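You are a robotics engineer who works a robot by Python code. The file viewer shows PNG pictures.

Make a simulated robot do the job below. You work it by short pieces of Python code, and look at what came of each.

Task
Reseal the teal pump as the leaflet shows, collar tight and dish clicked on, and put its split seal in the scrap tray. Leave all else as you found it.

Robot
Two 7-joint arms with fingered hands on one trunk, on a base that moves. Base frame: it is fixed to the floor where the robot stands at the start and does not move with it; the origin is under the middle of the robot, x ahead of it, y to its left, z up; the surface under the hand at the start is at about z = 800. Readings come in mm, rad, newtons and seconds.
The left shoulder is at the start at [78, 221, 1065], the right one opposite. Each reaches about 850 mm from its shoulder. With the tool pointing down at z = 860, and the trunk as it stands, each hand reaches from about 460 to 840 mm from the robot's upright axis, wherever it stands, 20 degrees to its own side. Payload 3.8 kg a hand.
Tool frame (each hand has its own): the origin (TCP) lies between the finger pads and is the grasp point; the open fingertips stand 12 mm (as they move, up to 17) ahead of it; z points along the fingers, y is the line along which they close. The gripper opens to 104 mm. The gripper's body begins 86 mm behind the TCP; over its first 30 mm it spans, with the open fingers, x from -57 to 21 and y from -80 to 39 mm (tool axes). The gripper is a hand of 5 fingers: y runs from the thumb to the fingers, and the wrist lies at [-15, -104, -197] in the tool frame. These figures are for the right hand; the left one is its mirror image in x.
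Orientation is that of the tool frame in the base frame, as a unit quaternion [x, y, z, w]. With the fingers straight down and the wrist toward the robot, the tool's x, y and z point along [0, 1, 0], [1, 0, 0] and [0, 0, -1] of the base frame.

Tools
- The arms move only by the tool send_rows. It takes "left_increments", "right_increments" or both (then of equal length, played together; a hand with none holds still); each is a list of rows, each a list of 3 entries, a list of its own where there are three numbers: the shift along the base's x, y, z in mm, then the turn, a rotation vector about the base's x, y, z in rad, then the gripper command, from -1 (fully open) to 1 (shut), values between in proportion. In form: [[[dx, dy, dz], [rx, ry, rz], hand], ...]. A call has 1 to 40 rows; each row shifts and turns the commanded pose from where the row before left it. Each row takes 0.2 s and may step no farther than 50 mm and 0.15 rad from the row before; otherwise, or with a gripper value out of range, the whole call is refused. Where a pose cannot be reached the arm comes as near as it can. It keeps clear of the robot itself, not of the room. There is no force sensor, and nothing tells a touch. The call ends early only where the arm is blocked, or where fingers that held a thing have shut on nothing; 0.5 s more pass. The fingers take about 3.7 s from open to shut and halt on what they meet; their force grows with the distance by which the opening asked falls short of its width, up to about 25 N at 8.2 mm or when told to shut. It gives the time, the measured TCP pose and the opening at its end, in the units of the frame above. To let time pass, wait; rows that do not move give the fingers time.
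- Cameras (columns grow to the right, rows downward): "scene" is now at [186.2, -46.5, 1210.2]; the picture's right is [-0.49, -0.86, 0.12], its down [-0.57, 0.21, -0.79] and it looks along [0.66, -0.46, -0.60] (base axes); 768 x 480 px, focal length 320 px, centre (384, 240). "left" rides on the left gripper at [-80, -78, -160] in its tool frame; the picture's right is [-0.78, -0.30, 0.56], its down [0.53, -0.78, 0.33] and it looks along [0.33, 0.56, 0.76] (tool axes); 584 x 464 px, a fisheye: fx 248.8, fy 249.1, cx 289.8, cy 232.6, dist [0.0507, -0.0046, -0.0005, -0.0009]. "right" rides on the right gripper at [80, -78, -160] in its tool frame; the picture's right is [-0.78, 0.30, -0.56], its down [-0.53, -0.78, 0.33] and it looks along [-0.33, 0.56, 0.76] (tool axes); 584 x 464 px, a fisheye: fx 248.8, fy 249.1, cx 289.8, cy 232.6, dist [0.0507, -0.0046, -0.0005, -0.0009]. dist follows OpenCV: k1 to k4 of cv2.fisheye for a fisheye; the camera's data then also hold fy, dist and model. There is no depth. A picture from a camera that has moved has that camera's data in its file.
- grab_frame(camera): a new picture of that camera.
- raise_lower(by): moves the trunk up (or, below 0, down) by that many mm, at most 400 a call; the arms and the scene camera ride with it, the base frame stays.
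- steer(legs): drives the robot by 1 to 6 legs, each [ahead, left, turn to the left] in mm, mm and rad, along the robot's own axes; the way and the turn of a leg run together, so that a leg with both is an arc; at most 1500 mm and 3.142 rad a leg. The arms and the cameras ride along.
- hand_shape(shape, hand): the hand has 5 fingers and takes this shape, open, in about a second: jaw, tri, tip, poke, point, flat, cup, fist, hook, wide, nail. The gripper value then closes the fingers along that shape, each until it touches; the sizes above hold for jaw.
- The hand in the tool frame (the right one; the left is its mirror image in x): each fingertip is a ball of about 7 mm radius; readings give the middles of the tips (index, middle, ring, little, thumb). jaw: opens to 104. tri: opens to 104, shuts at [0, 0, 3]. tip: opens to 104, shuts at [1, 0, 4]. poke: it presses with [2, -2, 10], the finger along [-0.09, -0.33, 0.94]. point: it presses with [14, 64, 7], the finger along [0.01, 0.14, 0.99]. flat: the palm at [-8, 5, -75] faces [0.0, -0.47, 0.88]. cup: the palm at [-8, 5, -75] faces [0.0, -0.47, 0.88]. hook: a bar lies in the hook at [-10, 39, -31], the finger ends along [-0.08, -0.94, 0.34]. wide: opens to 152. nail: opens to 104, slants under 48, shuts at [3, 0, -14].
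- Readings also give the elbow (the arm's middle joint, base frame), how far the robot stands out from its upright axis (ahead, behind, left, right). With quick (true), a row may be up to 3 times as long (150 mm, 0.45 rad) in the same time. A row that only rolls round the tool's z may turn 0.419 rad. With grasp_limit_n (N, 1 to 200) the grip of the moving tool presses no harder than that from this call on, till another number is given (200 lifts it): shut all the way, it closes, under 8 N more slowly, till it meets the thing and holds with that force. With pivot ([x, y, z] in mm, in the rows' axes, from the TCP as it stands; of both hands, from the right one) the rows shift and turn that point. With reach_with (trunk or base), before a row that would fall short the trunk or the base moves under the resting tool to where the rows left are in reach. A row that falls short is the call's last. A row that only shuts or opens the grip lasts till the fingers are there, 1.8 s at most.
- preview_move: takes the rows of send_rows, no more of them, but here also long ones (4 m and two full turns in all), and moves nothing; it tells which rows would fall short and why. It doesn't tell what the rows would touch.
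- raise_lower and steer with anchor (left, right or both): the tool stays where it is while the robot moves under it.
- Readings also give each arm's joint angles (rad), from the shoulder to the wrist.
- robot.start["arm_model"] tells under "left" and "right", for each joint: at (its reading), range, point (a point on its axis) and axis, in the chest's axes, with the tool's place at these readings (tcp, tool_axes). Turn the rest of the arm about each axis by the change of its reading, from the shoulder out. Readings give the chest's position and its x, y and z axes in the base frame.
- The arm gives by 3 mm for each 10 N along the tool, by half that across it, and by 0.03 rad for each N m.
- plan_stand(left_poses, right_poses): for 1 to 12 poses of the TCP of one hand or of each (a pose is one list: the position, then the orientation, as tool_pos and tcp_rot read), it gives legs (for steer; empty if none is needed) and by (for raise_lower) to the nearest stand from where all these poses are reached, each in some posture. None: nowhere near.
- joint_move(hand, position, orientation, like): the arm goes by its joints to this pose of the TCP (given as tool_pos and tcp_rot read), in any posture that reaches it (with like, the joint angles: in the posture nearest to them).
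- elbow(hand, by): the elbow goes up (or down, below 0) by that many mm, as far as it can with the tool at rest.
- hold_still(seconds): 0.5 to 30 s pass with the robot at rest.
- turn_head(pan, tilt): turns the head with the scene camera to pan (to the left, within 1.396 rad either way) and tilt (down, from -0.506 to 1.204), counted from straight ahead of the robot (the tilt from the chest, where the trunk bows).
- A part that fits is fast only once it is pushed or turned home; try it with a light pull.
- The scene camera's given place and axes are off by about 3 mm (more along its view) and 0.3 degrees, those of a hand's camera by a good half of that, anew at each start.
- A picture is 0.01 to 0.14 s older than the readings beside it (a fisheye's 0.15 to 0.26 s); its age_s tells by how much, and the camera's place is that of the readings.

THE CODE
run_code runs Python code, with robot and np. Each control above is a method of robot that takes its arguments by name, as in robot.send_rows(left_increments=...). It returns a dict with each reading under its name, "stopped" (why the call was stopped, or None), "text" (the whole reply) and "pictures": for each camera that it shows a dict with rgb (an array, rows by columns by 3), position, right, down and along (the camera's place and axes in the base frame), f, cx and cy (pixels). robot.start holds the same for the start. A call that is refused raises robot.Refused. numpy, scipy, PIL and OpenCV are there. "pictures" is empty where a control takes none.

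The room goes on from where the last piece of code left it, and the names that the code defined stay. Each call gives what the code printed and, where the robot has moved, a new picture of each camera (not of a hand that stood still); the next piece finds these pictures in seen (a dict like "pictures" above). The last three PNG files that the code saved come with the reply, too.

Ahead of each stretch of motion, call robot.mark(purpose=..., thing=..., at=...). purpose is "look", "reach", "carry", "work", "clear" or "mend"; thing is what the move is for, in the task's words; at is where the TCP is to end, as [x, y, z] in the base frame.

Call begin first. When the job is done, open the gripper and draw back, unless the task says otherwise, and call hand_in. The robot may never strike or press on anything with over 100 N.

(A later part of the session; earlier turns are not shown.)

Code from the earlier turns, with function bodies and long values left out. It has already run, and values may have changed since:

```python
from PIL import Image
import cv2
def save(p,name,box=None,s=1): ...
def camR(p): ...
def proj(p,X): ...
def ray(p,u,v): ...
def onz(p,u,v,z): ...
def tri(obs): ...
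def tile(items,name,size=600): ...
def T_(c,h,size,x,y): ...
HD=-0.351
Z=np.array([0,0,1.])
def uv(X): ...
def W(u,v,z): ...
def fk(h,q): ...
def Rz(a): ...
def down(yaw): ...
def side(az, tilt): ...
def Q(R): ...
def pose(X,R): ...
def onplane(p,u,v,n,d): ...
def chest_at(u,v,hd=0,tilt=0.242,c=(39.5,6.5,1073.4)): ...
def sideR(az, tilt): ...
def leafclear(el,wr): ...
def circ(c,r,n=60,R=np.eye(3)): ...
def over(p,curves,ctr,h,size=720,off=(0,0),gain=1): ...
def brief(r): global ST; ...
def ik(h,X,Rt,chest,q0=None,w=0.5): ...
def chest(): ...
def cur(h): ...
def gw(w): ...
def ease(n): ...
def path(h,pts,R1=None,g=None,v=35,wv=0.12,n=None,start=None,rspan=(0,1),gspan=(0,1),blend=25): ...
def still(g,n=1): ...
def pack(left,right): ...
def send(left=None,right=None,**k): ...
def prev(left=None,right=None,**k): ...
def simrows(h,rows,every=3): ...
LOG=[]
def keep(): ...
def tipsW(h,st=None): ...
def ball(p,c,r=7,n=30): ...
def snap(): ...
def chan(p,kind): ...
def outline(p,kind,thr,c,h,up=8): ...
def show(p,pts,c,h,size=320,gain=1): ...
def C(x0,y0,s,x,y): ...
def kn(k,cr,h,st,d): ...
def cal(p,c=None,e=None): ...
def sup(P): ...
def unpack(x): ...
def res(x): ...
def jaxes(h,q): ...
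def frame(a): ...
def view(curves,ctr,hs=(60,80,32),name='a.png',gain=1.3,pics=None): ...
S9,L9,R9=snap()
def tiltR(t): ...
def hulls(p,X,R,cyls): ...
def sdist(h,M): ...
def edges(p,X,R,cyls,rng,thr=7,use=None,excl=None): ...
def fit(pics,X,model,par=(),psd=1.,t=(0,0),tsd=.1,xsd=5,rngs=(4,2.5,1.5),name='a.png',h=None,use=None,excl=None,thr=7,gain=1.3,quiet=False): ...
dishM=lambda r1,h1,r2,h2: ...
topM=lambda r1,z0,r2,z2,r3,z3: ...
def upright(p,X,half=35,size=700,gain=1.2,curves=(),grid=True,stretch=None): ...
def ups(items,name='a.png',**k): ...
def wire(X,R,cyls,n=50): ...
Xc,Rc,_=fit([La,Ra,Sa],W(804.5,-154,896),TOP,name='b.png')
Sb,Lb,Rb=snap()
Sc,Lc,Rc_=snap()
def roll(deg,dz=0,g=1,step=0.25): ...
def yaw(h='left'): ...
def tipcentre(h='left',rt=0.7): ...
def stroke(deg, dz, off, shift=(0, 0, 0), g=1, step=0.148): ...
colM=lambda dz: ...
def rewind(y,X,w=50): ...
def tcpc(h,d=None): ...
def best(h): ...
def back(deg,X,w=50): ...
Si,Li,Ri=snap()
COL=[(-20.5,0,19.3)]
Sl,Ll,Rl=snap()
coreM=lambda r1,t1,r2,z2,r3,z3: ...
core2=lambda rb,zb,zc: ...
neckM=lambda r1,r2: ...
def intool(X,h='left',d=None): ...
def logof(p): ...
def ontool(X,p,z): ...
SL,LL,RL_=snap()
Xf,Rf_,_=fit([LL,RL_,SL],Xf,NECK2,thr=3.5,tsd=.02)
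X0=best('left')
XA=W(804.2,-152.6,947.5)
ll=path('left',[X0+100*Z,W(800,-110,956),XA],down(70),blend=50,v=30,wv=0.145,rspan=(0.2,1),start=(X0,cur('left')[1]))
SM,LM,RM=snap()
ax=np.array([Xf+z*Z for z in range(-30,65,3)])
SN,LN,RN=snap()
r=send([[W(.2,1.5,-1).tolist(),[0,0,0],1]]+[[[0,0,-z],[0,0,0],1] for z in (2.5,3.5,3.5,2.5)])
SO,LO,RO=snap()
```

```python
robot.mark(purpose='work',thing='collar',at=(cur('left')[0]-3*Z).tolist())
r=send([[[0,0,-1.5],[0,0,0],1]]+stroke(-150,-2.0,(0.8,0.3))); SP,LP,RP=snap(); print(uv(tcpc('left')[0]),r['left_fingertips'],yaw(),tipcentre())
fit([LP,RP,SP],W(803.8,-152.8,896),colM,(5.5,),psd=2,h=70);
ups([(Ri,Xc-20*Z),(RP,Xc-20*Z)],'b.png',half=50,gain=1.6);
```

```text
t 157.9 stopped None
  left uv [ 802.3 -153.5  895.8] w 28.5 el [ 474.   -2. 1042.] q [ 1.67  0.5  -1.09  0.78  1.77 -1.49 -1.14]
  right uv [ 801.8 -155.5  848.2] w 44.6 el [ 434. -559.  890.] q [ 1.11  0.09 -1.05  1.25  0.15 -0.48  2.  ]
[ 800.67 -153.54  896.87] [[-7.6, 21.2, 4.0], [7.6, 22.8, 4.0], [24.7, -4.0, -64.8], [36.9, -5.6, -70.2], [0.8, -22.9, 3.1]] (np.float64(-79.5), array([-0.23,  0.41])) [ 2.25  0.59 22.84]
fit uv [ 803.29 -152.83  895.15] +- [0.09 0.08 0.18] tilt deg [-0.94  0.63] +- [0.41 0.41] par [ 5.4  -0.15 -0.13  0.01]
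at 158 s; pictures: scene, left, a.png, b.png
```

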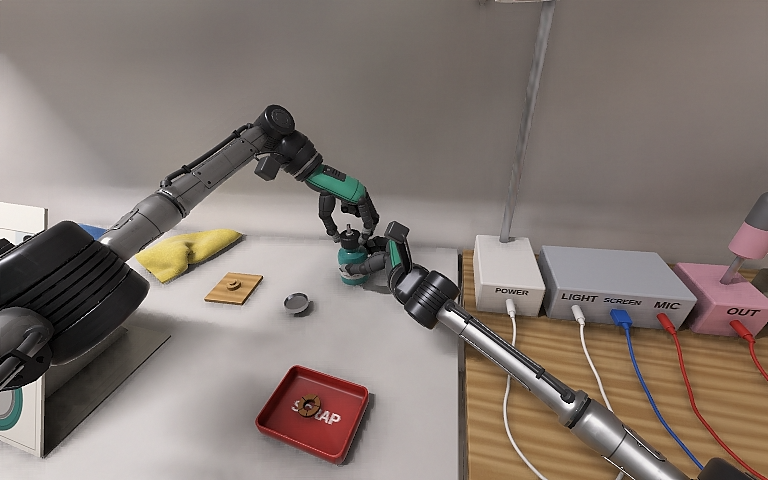

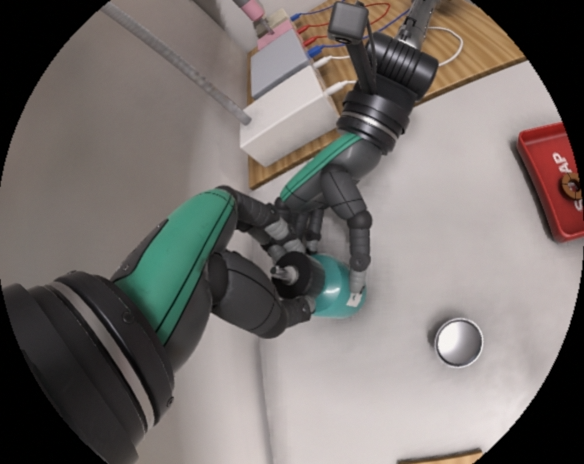

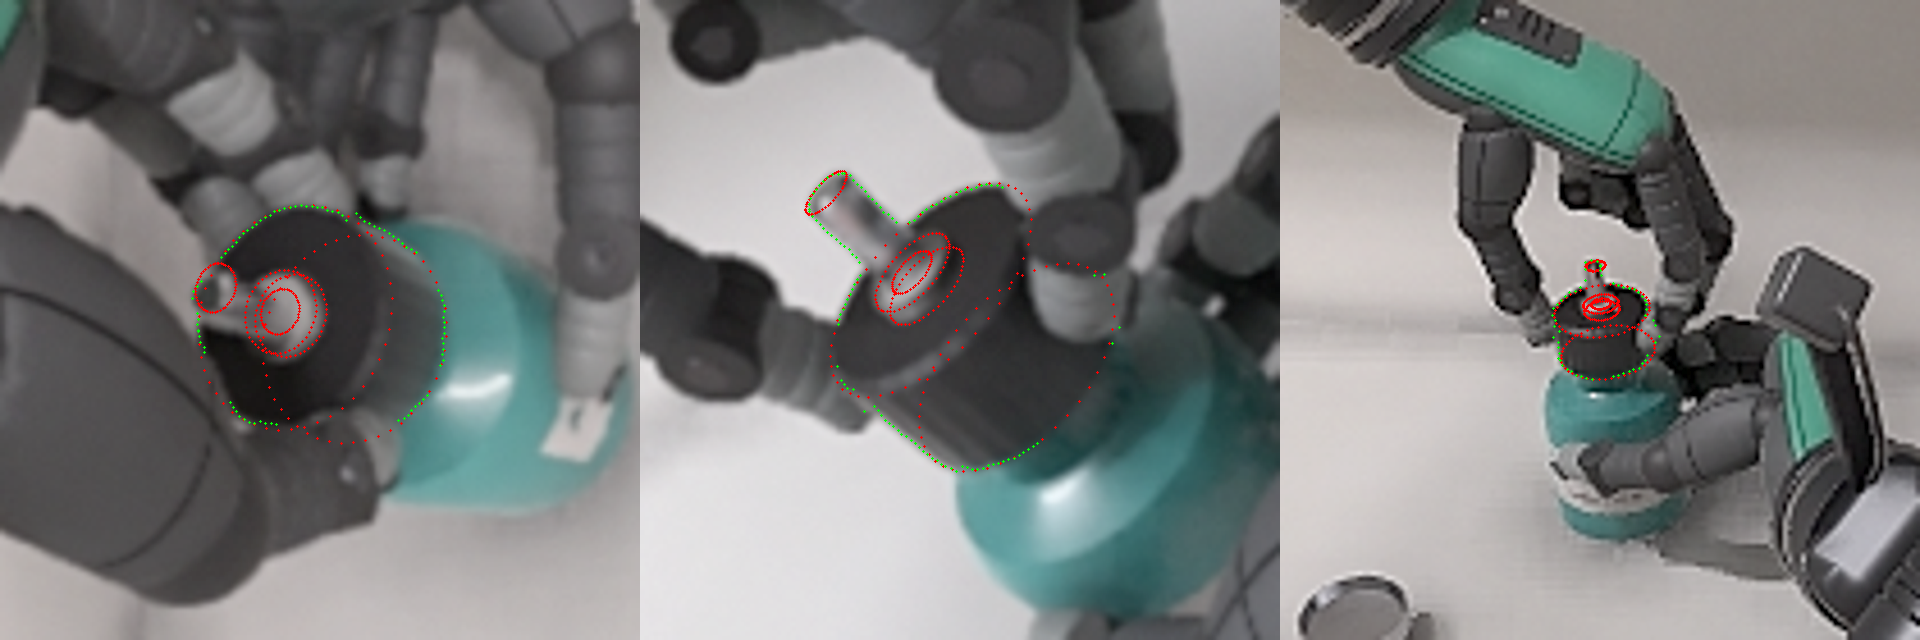

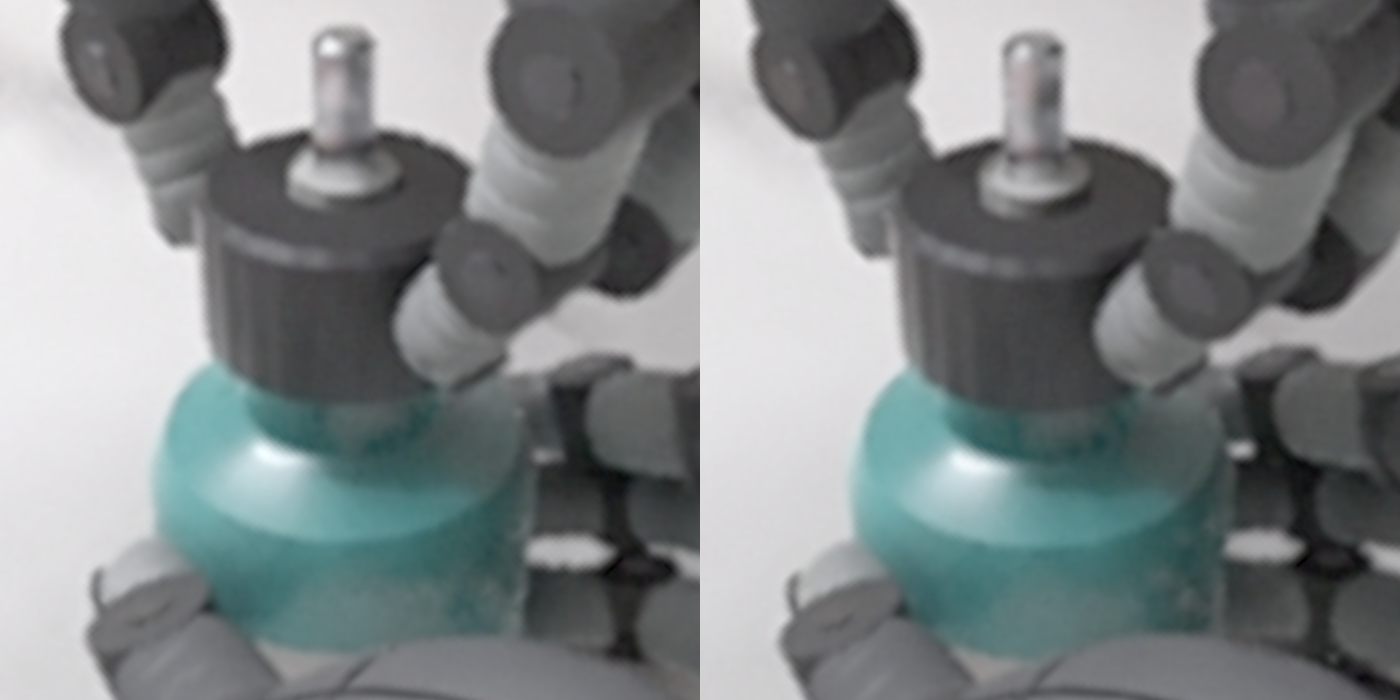

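```python
def tighten(z,deg=150):
    r=send(still(gw(50))); snap()
    r=send(back(70-yaw()[0],W(803.6,-153.0,z))+still(1)); snap(); c=tipcentre(); print(r['left_fingertips'],c,yaw())
    r=send(still(1)+stroke(-deg,-1.7*deg/150,tuple(np.clip(c[:2]*.4,-1,1)))); s_,l_,r_=snap(); print(uv(tcpc('left')[0]),r['left_fingertips'],yaw(),tipcentre())
    return s_,l_,r_
SQ,LQ,RQ=tighten(895)
_,_,p_=fit([LQ,RQ,SQ],W(803.5,-152.8,895.5),colM,(3.8,),psd=2,h=70,name=None)
if p_[0]<4.8:
    SR,LR,RR=tighten(893.3)
    fit([LR,RR,SR],W(803.5,-152.8,895.5),colM,(2.2,),psd=2,h=70,name=None)
    ups([(RQ,Xc-20*Z),(RR,Xc-20*Z)],'b.png',half=50,gain=1.6);
else: ups([(RP,Xc-20*Z),(RQ,Xc-20*Z)],'b.png',half=50,gain=1.6);
```

```text
t 159.4 stopped None
  left uv [ 801.  -151.5  893.9] w 50.4 el [ 471.   -2. 1041.] q [ 1.67  0.5  -1.09  0.78  1.77 -1.49 -1.13]
  right uv [ 803.  -157.3  848.7] w 44.6 el [ 436. -559.  889.] q [ 1.11  0.09 -1.05  1.25  0.16 -0.48  2.  ]
t 163.9 stopped None
  left uv [ 805.5 -153.2  896. ] w 28.9 el [ 493.  -51. 1049.] q [ 1.74  0.33 -1.34  1.07  0.78 -1.91  1.79]
  right uv [ 803.1 -157.6  848.6] w 45.1 el [ 437. -564.  886.] q [ 1.11  0.09 -1.05  1.26  0.15 -0.48  2.  ]
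[[-8.8, 18.8, 4.4], [9.0, 20.5, 3.8], [24.7, -6.9, -60.5], [36.4, -8.1, -66.6], [0.2, -26.7, 3.3]] [ 2.2  -2.29 23.79] (np.float64(69.8), array([-0.11,  0.11]))
t 168.6 stopped None
  left uv [ 802.7 -153.9  894.4] w 25.6 el [ 478.   -5. 1041.] q [ 1.68  0.48 -1.1   0.76  1.78 -1.49 -1.15]
  right uv [ 803.3 -156.9  848.4] w 44.9 el [ 434. -559.  888.] q [ 1.11  0.09 -1.05  1.25  0.16 -0.48  2.  ]
[ 802.28 -155.14  892.76] [[-8.8, 18.8, 4.4], [9.0, 20.4, 4.1], [25.1, -4.2, -66.2], [37.0, -4.9, -70.3], [0.3, -25.5, 3.1]] (np.float64(-80.0), array([-0.01,  0.47])) [ 2.01 -1.69 23.17]
fit uv [ 803.5  -151.86  895.86] +- [0.11 0.09 0.2 ] tilt deg [-0.92  0.3 ] +- [0.4 0.4] par [ 3.94 -0.24 -0.04 -0.13]
t 170.3 stopped None
  left uv [ 802.1 -153.8  894. ] w 51.0 el [ 476.   -4. 1040.] q [ 1.68  0.48 -1.1   0.76  1.78 -1.49 -1.14]
  right uv [ 803.2 -157.5  848.5] w 45.0 el [ 440. -559.  884.] q [ 1.11  0.1  -1.05  1.26  0.16 -0.48  2.  ]
t 175.0 stopped None
  left uv [ 803.8 -152.4  893.6] w 30.4 el [ 490.  -50. 1053.] q [ 1.75  0.33 -1.38  1.07  0.8  -1.9   1.8 ]
  right uv [ 803.2 -157.5  848.8] w 45.1 el [ 440. -559.  884.] q [ 1.11  0.09 -1.05  1.26  0.15 -0.48  2.  ]
[[-9.8, 19.3, 4.3], [8.7, 19.8, 4.4], [25.7, -7.7, -61.2], [36.6, -7.8, -67.0], [0.2, -25.9, 3.1]] [ 0.03 -1.86 23.34] (np.float64(69.9), array([-0.11, -0.23]))
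t 179.8 stopped None
  left uv [ 805.  -153.5  892.2] w 27.9 el [ 475.   -8. 1041.] q [ 1.68  0.48 -1.1   0.74  1.78 -1.49 -1.16]
  right uv [ 801.9 -156.2  849.1] w 44.8 el [ 436. -562.  890.] q [ 1.11  0.09 -1.05  1.25  0.16 -0.48  2.  ]
[ 803.91 -155.78  890.75] [[-9.5, 19.9, 3.9], [10.0, 20.7, 4.1], [25.3, -5.3, -66.2], [36.9, -5.6, -70.9], [-1.2, -24.7, 2.3]] (np.float64(-80.0), array([-0.23,  0.41])) [ 1.12 -0.83 23.29]
fit uv [ 805.2  -152.63  895.41] +- [0.11 0.09 0.33] tilt deg [-1.24 -0.84] +- [0.4  0.38] par [ 3.3   0.09 -0.14 -0.16]
at 180 s; pictures: scene, left, b.png
```

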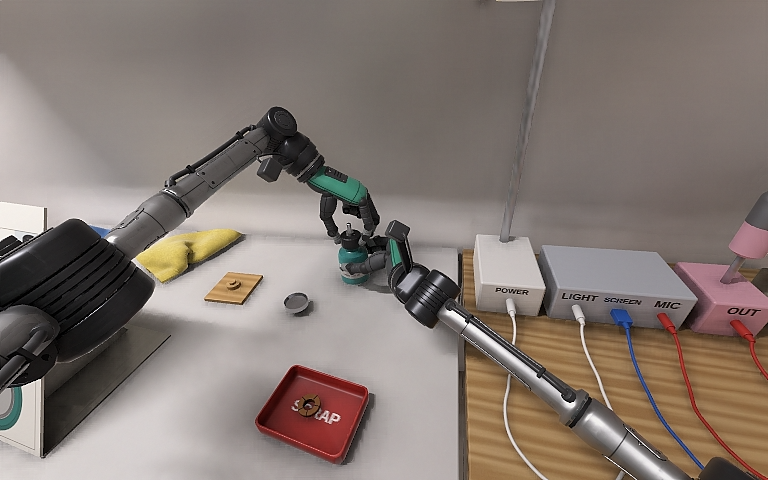

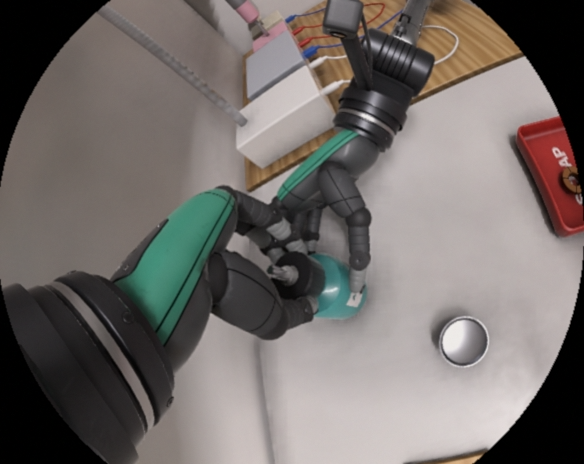

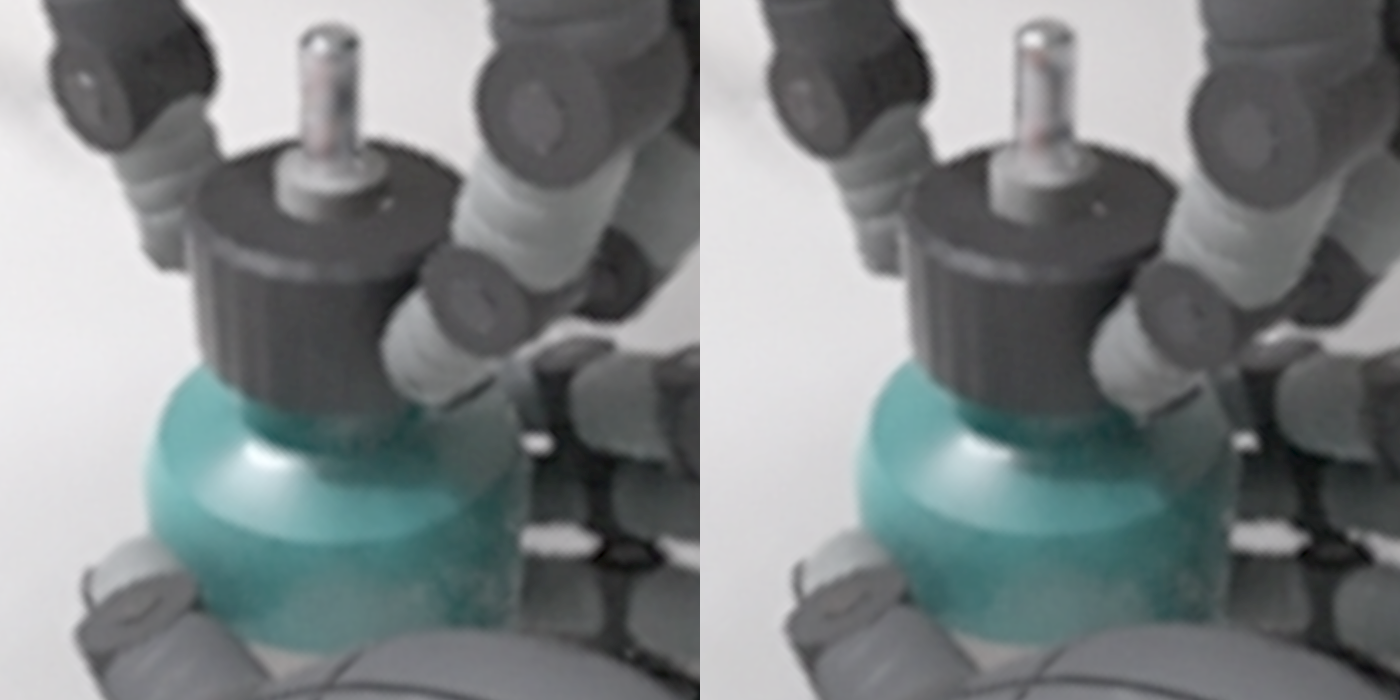

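```python
SS,LS,RS=tighten(891.5)
fit([LS,RS,SS],W(803.8,-152.8,895.5),colM,(1,),psd=2,h=70,name=None)
ups([(Rc_,Xc-20*Z),(RS,Xc-20*Z)],'b.png',half=50,gain=1.6);
tile([(Sc,(353,255),40),(SS,(353,255),40)],'c.png',500)
```

```text
t 181.3 stopped None
  left uv [ 805.1 -152.9  891.7] w 49.4 el [ 480.   -8. 1041.] q [ 1.68  0.47 -1.1   0.73  1.78 -1.49 -1.16]
  right uv [ 801.4 -157.4  847.9] w 44.8 el [ 436. -561.  885.] q [ 1.11  0.09 -1.05  1.25  0.16 -0.48  2.  ]
t 185.6 stopped None
  left uv [ 802.1 -153.3  891.3] w 28.7 el [ 490.  -45. 1057.] q [ 1.76  0.34 -1.41  1.08  0.83 -1.88  1.82]
  right uv [ 801.5 -157.6  847.8] w 45.0 el [ 436. -561.  885.] q [ 1.11  0.09 -1.05  1.25  0.16 -0.48  2.  ]
[[-9.0, 20.4, 3.7], [10.4, 20.8, 4.0], [25.3, -7.0, -59.2], [35.9, -8.5, -66.0], [-1.5, -25.1, 3.0]] [ 1.14 -0.93 23.62] (np.float64(69.5), array([-0.23,  0.  ]))
t 190.3 stopped None
  left uv [ 801.7 -155.5  889.5] w 27.4 el [ 472.   -2. 1045.] q [ 1.68  0.49 -1.14  0.76  1.81 -1.48 -1.16]
  right uv [ 801.2 -157.   847.8] w 45.0 el [ 433. -559.  886.] q [ 1.11  0.09 -1.05  1.25  0.15 -0.48  2.  ]
[ 801.28 -155.85  889.72] [[-9.0, 20.4, 3.7], [10.4, 20.8, 4.0], [24.7, -4.9, -65.8], [37.1, -6.2, -70.0], [0.5, -25.7, 2.5]] (np.float64(-80.6), array([-0.14,  0.08])) [ 1.15 -1.17 23.84]
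fit uv [ 802.97 -153.23  896.  ] +- [0.1  0.09 0.18] tilt deg [-1.08  0.21] +- [0.38 0.35] par [ 1.68 -0.06 -0.18 -0.09]
at 190 s; pictures: scene, b.png, c.png
```

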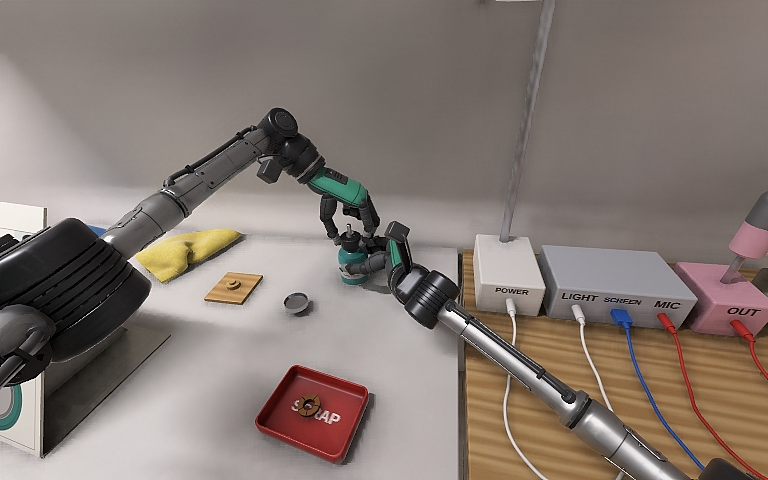

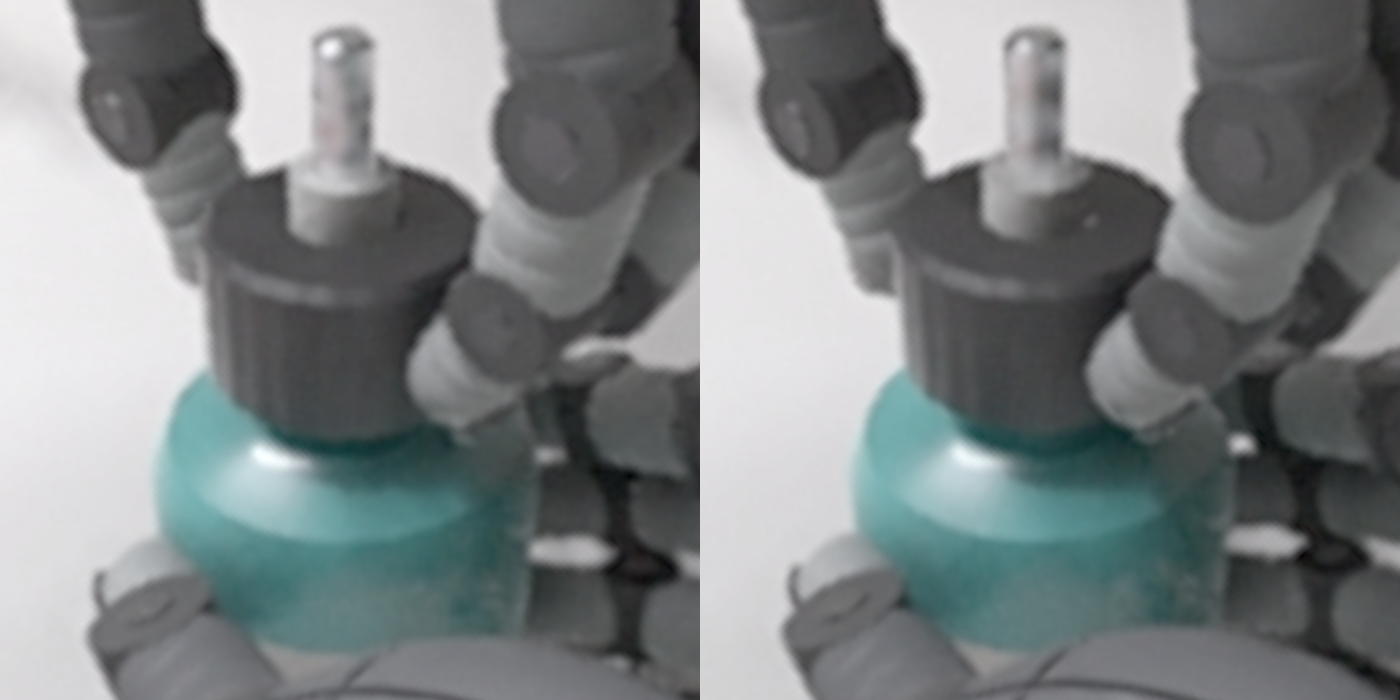

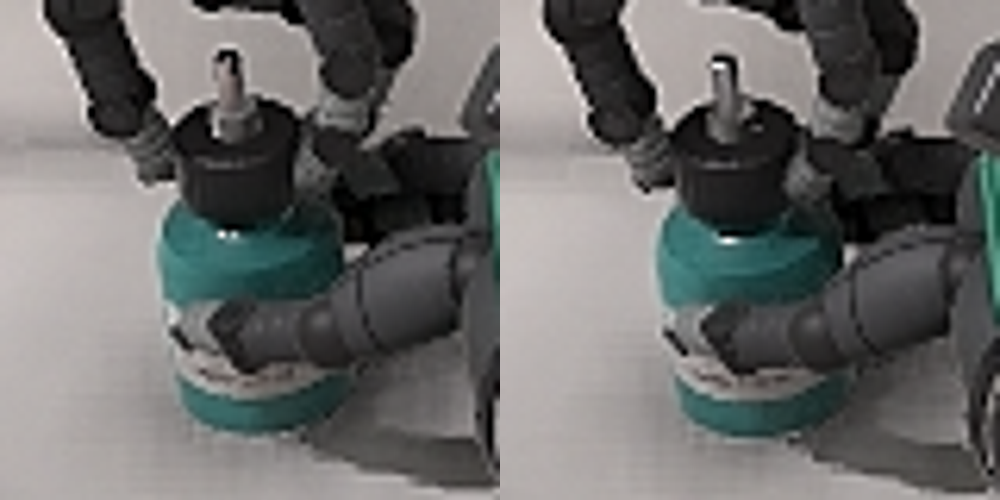

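```python
ST_,LT,RT=tighten(890,70)
def unwrap(p,c,r,z0,z1,a0,a1,s=8):
    a=np.radians(np.arange(a0,a1,1/s))+HD; z=np.linspace(z1,z0,60); A,Zz=np.meshgrid(a,z)
    P=proj(cal(p),np.c_[c[0]+r*np.cos(A.ravel()),c[1]+r*np.sin(A.ravel()),Zz.ravel()]).reshape(60,-1,2).astype(np.float32)-.5
    return cv2.remap(p['rgb'],P[...,0],P[...,1],cv2.INTER_CUBIC)
def cmp(ds):
    a=np.hstack([upright(d['right'],Xc-14*Z,half=32,size=560,gain=1,stretch=(15,100))[0] for d in ds])
    b=np.hstack([upright(d['scene'],Xc-55*Z,half=45,size=560,gain=1.2)[0] for d in ds])
    Image.fromarray(np.vstack([a,b])).save('a.png')
cmp(LOG[-2:]); print(yaw('right'))
```

```text
t 192.0 stopped None
  left uv [ 801.5 -154.5  888.7] w 50.4 el [ 472.   -2. 1045.] q [ 1.68  0.49 -1.14  0.76  1.81 -1.48 -1.16]
  right uv [ 801.5 -157.4  847.7] w 44.7 el [ 435. -562.  890.] q [ 1.11  0.09 -1.05  1.25  0.16 -0.48  2.  ]
t 196.5 stopped None
  left uv [ 805.5 -153.2  891.4] w 26.6 el [ 491.  -48. 1059.] q [ 1.78  0.33 -1.44  1.06  0.86 -1.87  1.83]
  right uv [ 801.4 -157.4  847.5] w 44.8 el [ 436. -564.  887.] q [ 1.11  0.1  -1.05  1.26  0.16 -0.48  2.  ]
[[-8.5, 19.2, 3.6], [9.8, 21.2, 3.8], [25.2, -6.9, -61.2], [35.8, -6.8, -67.2], [0.6, -24.9, 2.6]] [ 2.97 -1.05 23.27] (np.float64(69.9), array([-0.  , -0.11]))
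t 199.3 stopped None
  left uv [ 804.1 -154.2  889.5] w 25.8 el [ 443.   59. 1048.] q [ 1.72  0.74 -1.37  1.49  1.04 -1.23  0.8 ]
  right uv [ 802.6 -156.6  849.2] w 44.8 el [ 434. -562.  889.] q [ 1.11  0.09 -1.05  1.25  0.15 -0.48  2.  ]
[ 805.12 -154.22  889.77] [[-8.5, 19.2, 3.6], [7.5, 20.8, 3.3], [24.5, -4.0, -65.8], [37.1, -6.3, -71.0], [-0.4, -25.4, 2.7]] (np.float64(0.3), array([0.13, 0.19])) [ 1.66 -1.62 23.17]
(np.float64(-15.1), array([-14.05, -51.91]))
at 199 s; pictures: scene, left, a.png
```

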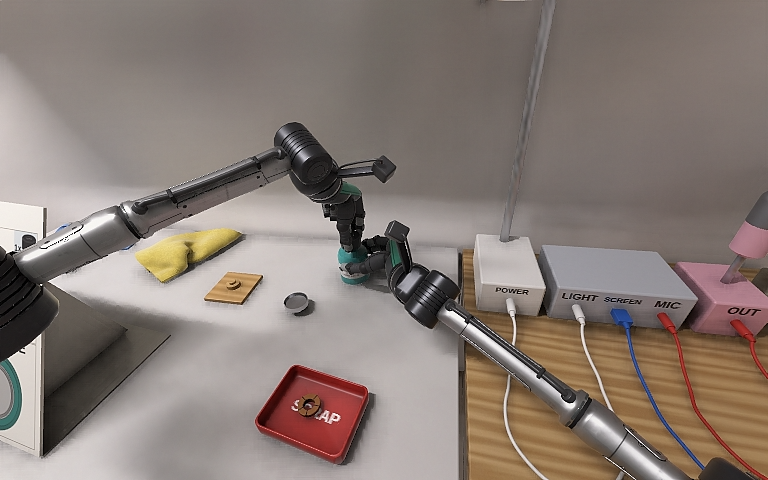

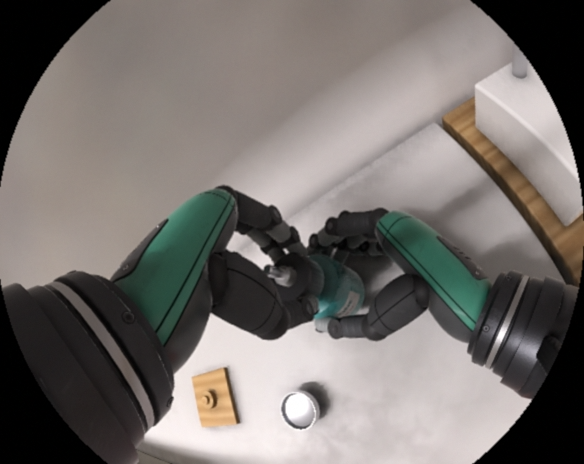

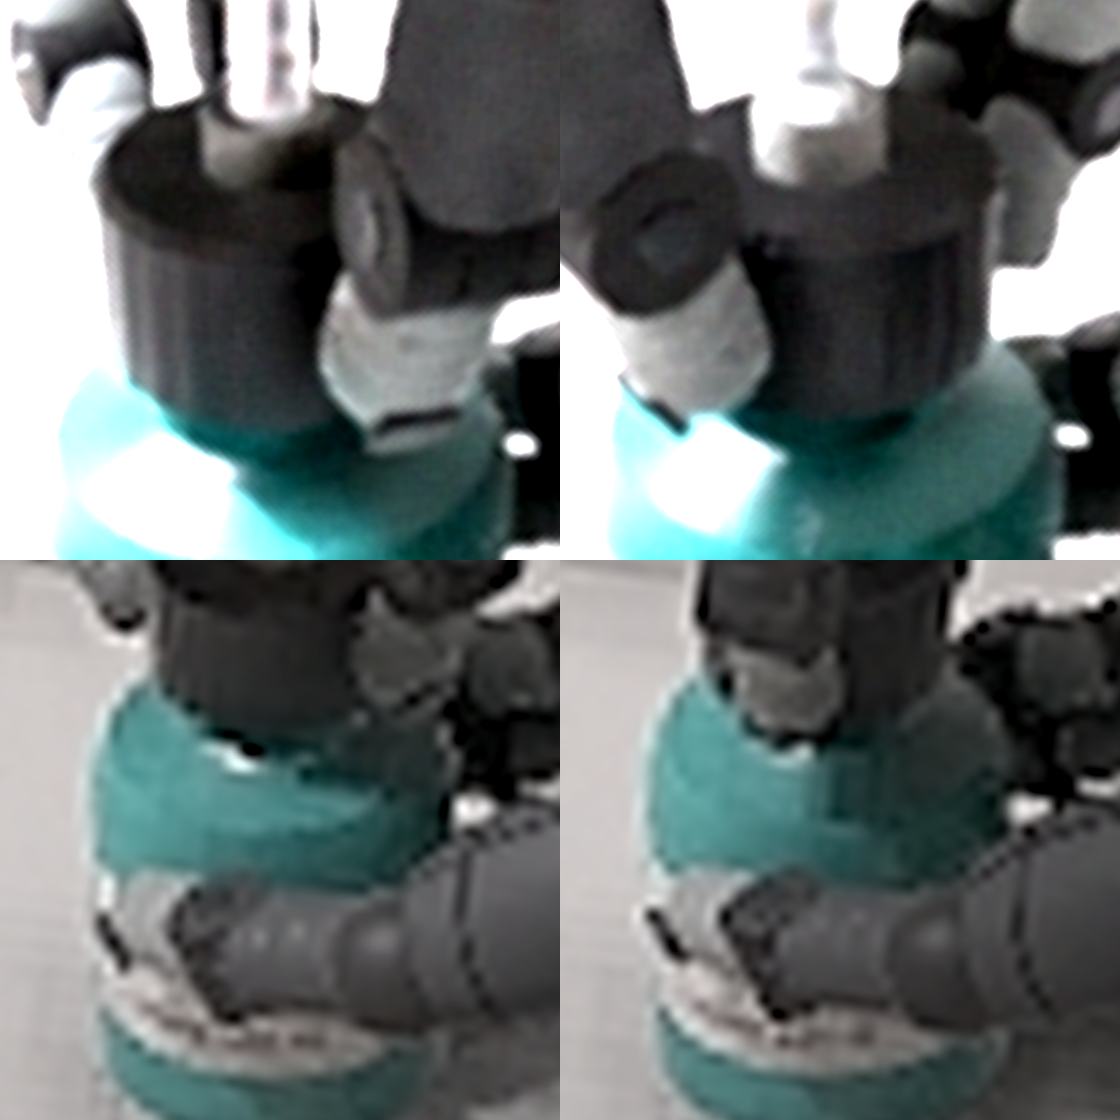

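```python
r=send(stroke(-35,-.4,(1,-1),step=0.12)); snap(); print(r['left_fingertips'],r['right_fingertips'],yaw(),yaw('right'),tipcentre())
cmp(LOG[-2:])
def label(ds): Image.fromarray(np.vstack([cv2.resize(unwrap(d[k],W(804,-153,0),28.5,808,852,130,290,6),(960,170)) for k in ('scene','left') for d in ds])).save('b.png')
label([logof(LL)]+LOG[-2:])
```

```text
t 201.4 stopped None
  left uv [ 804.3 -154.   889.9] w 25.7 el [ 438.   67. 1041.] q [ 1.66  0.77 -1.27  1.35  1.45 -1.08 -0.05]
  right uv [ 802.5 -156.4  849.3] w 44.7 el [ 436. -560.  887.] q [ 1.11  0.09 -1.05  1.25  0.15 -0.48  2.  ]
[[-8.5, 19.2, 3.6], [7.5, 20.8, 3.3], [24.5, -4.0, -65.8], [37.1, -6.3, -71.0], [0.2, -24.9, 2.8]] [[6.9, 31.1, 3.7], [-10.9, 32.8, 3.9], [-27.3, 30.1, -0.6], [-42.7, 39.4, -12.6], [1.2, -32.5, 2.5]] (np.float64(-34.9), array([-0.23,  0.11])) (np.float64(-15.1), array([-13.99, -51.91])) [ 1.63 -1.34 22.9 ]
at 201 s; pictures: scene, left, a.png, b.png
```

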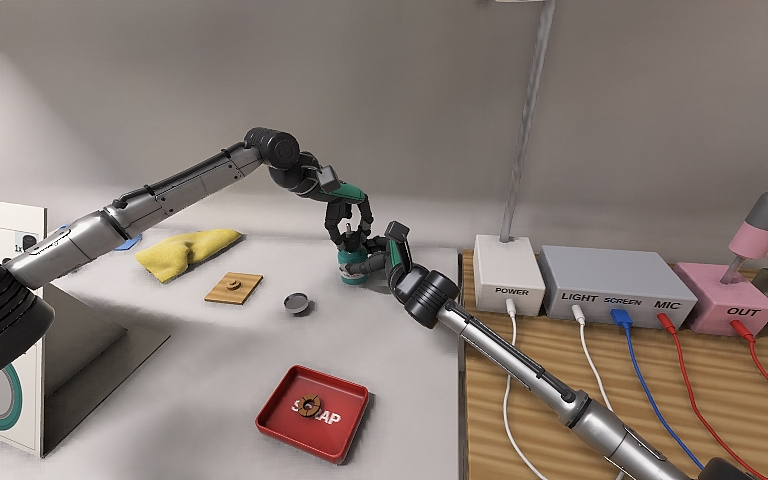

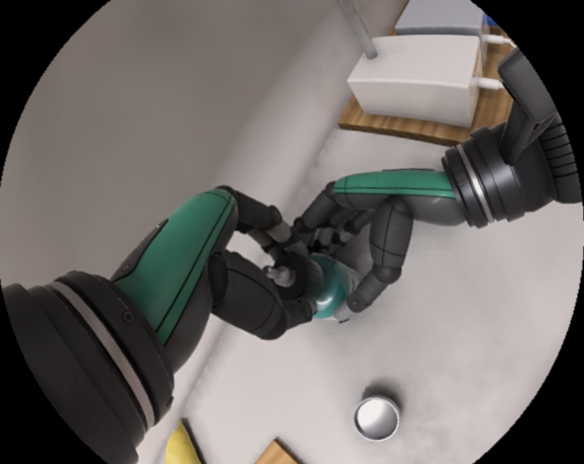

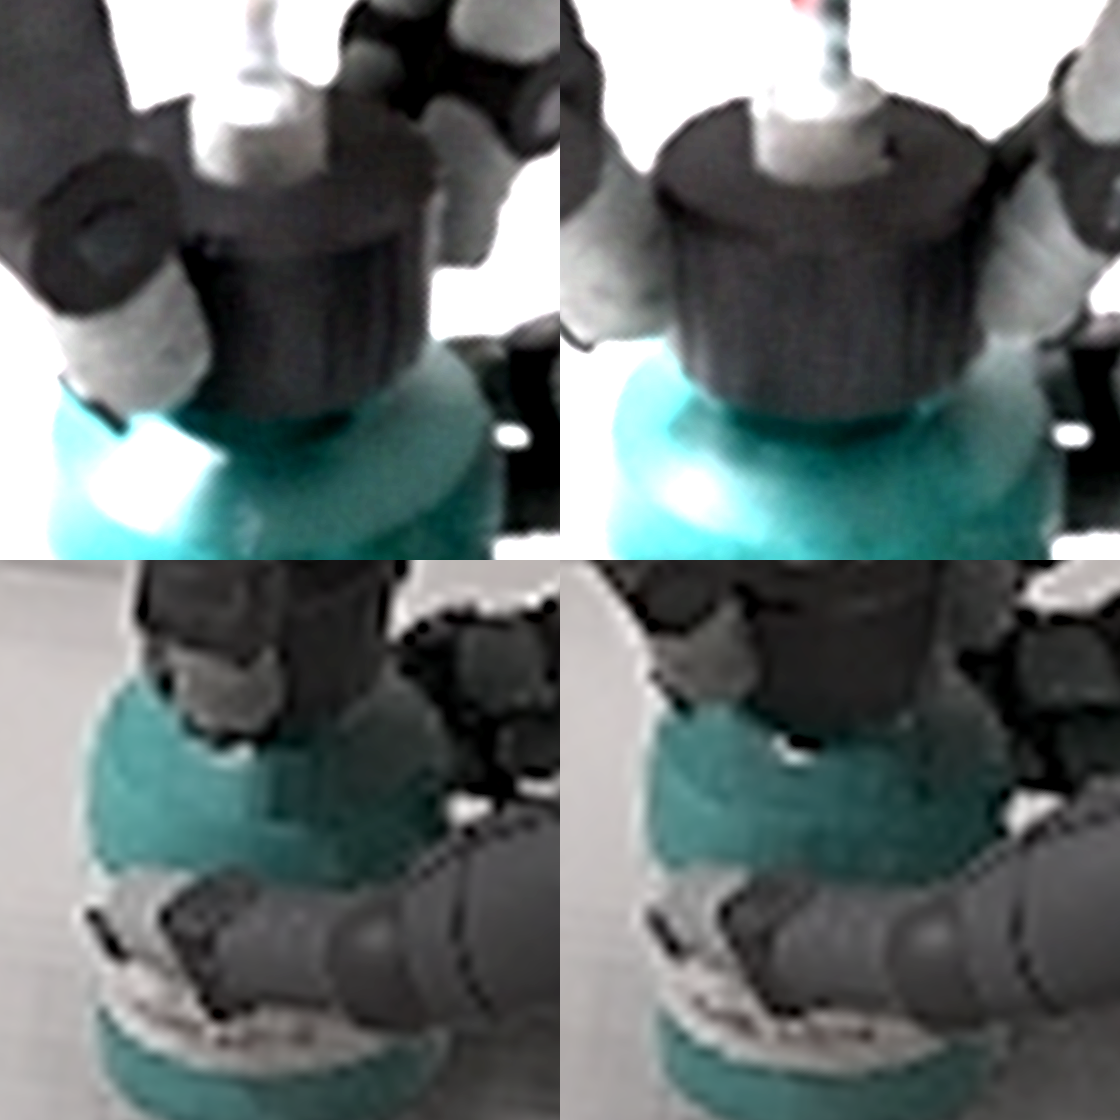

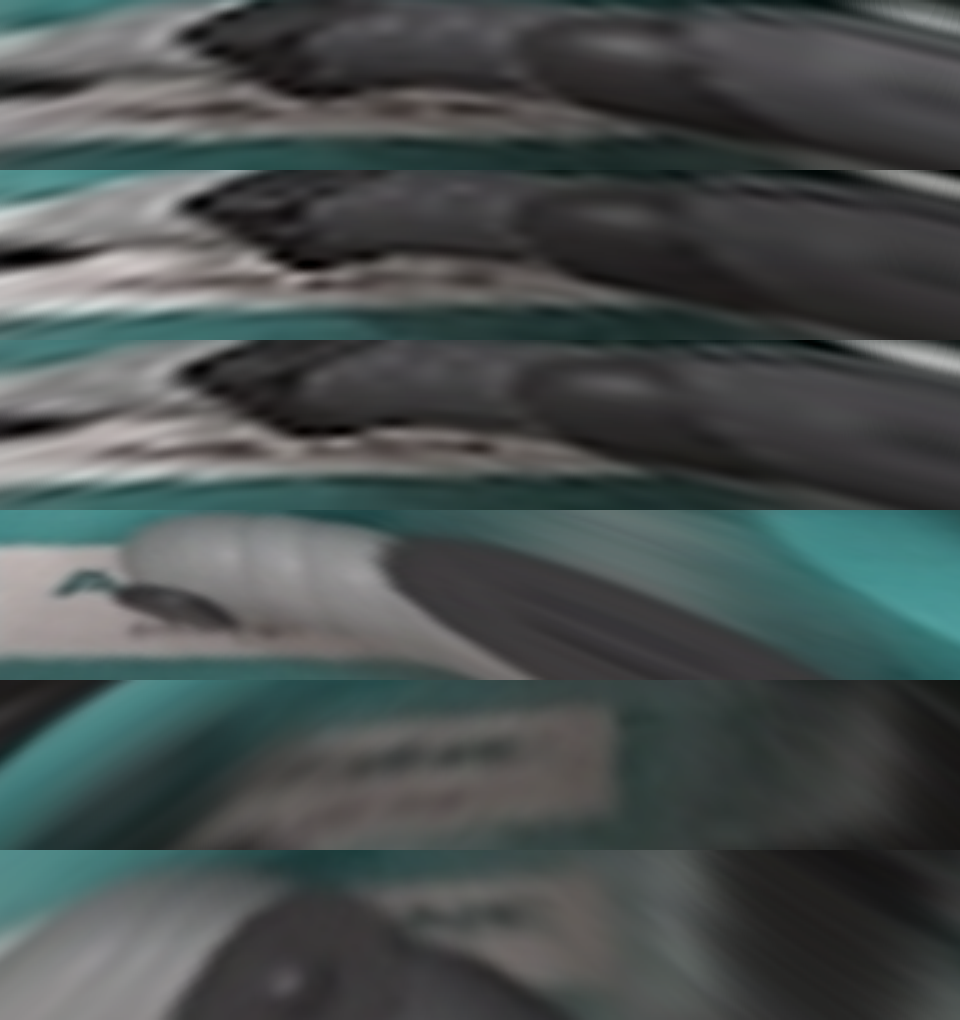

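```python
from scipy.ndimage import gaussian_filter1d
def ribs(p,a0=165,a1=285,dz=0):
    X,_,_=fit([p],W(804,-153,895.7+dz),[(-20.5,0,19.3),(0,8.6-dz,7.1),(8.6-dz,26.7-dz,3.85)],tsd=.005,xsd=1,name=None,quiet=True)
    im=unwrap(p,X,19.1,X[2]-18,X[2]-4,a0,a1).astype(float).mean(2); pr=np.log(im).mean(0); hp=gaussian_filter1d(pr-gaussian_filter1d(pr,28),4)
    return im,hp
fr=[Rb,R9,Rl and LOG[-3]['right'],LOG[-2]['right'],LOG[-1]['right']]
out=[];HP=[]
for p in fr:
    im,hp=ribs(p); HP.append(hp); out+=[np.clip((im-20)*4,0,255),np.tile(np.clip(128+hp*2500,0,255),(60,1))]
save(np.vstack(out).astype(np.uint8),'a.png',None,1.5)
a=np.radians(np.arange(165,285,1/8))
for hp in HP:
    hp=np.clip(hp,-.04,.04)*np.hanning(len(hp)); S=np.array([abs((hp*np.exp(-1j*n*a)).sum()) for n in range(12,61)]); print([(int(12+i),round(S[i],1)) for i in np.argsort(-S)[:5]])
```

```text
[(30, np.float64(3.7)), (29, np.float64(3.5)), (31, np.float64(3.0)), (35, np.float64(2.8)), (36, np.float64(2.8))]
[(35, np.float64(4.8)), (34, np.float64(4.6)), (36, np.float64(4.4)), (29, np.float64(3.7)), (37, np.float64(3.6))]
[(14, np.float64(4.9)), (13, np.float64(4.9)), (15, np.float64(4.7)), (12, np.float64(4.6)), (22, np.float64(4.4))]
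[(12, np.float64(3.7)), (34, np.float64(3.3)), (29, np.float64(3.2)), (30, np.float64(3.2)), (18, np.float64(3.2))]
[(34, np.float64(3.6)), (33, np.float64(3.5)), (35, np.float64(3.4)), (36, np.float64(3.1)), (32, np.float64(3.0))]
at 201 s; pictures: a.png
```

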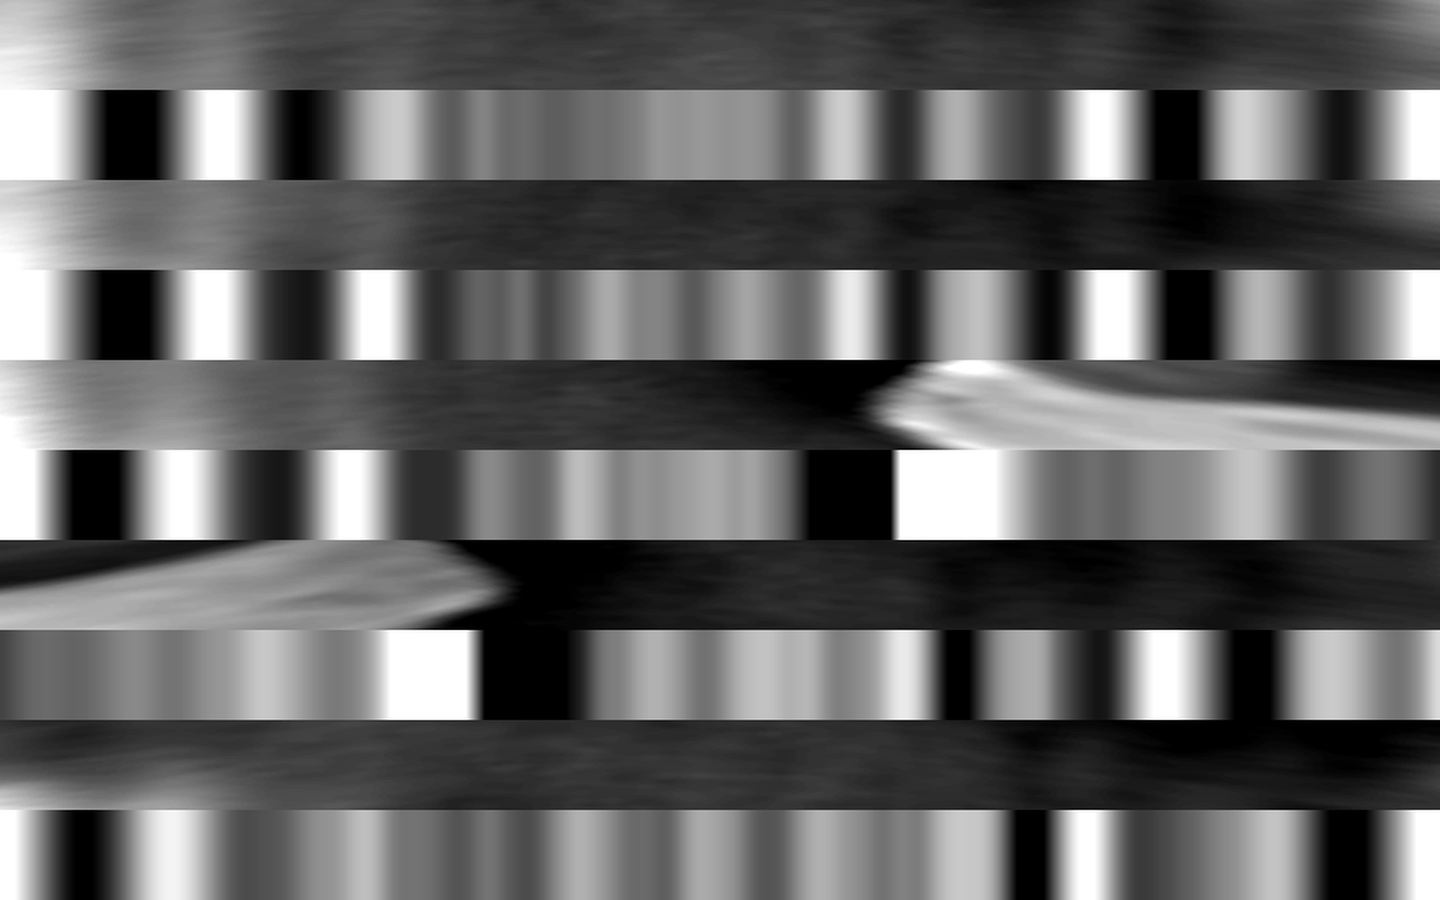

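```python
def avg(cam,n=8):
    ps=[robot.grab_frame(camera=cam)['pictures'][cam] for _ in range(n)]; p=dict(ps[0]); p['cam']=cam; p['rgb']=np.mean([q['rgb'] for q in ps],0).round().astype(np.uint8); return p
A1=avg('right')
r=send(stroke(-17,-.2,(1,-1),step=0.1)); snap(); print(r['left_fingertips'],r['right_fingertips'],yaw(),yaw('right'),tipcentre())
A2=avg('right')
def ribshow(fr):
    out=[]
    for p in fr:
        im,hp=ribs(p); out+=[np.clip((im-20)*5,0,255),np.tile(np.clip(128+hp*2500,0,255),(60,1))]
    save(np.vstack(out).astype(np.uint8),'c.png',None,1.5)
ribshow([A1,A2]); cmp([dict(LOG[-2],right=A1),dict(LOG[-1],right=A2)]); label(LOG[-2:])
```

```text
t 202.7 stopped None
  left uv [ 801.4 -155.   888.4] w 25.7 el [ 445.   55. 1038.] q [ 1.65  0.71 -1.23  1.19  1.66 -1.16 -0.49]
  right uv [ 802.5 -156.5  849.4] w 44.7 el [ 436. -560.  887.] q [ 1.11  0.09 -1.05  1.25  0.15 -0.48  2.  ]
[[-8.5, 19.2, 3.6], [7.5, 20.8, 3.3], [24.5, -4.0, -65.8], [37.1, -6.3, -71.0], [-1.2, -24.9, 3.1]] [[6.9, 31.1, 3.7], [-10.9, 32.8, 3.9], [-27.3, 30.1, -0.6], [-42.7, 39.4, -12.6], [0.0, -33.0, 2.9]] (np.float64(-51.9), array([-0.16,  0.04])) (np.float64(-15.1), array([-13.99, -51.91])) [ 1.64 -1.41 22.97]
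at 203 s; pictures: scene, left, c.png, a.png, b.png
```

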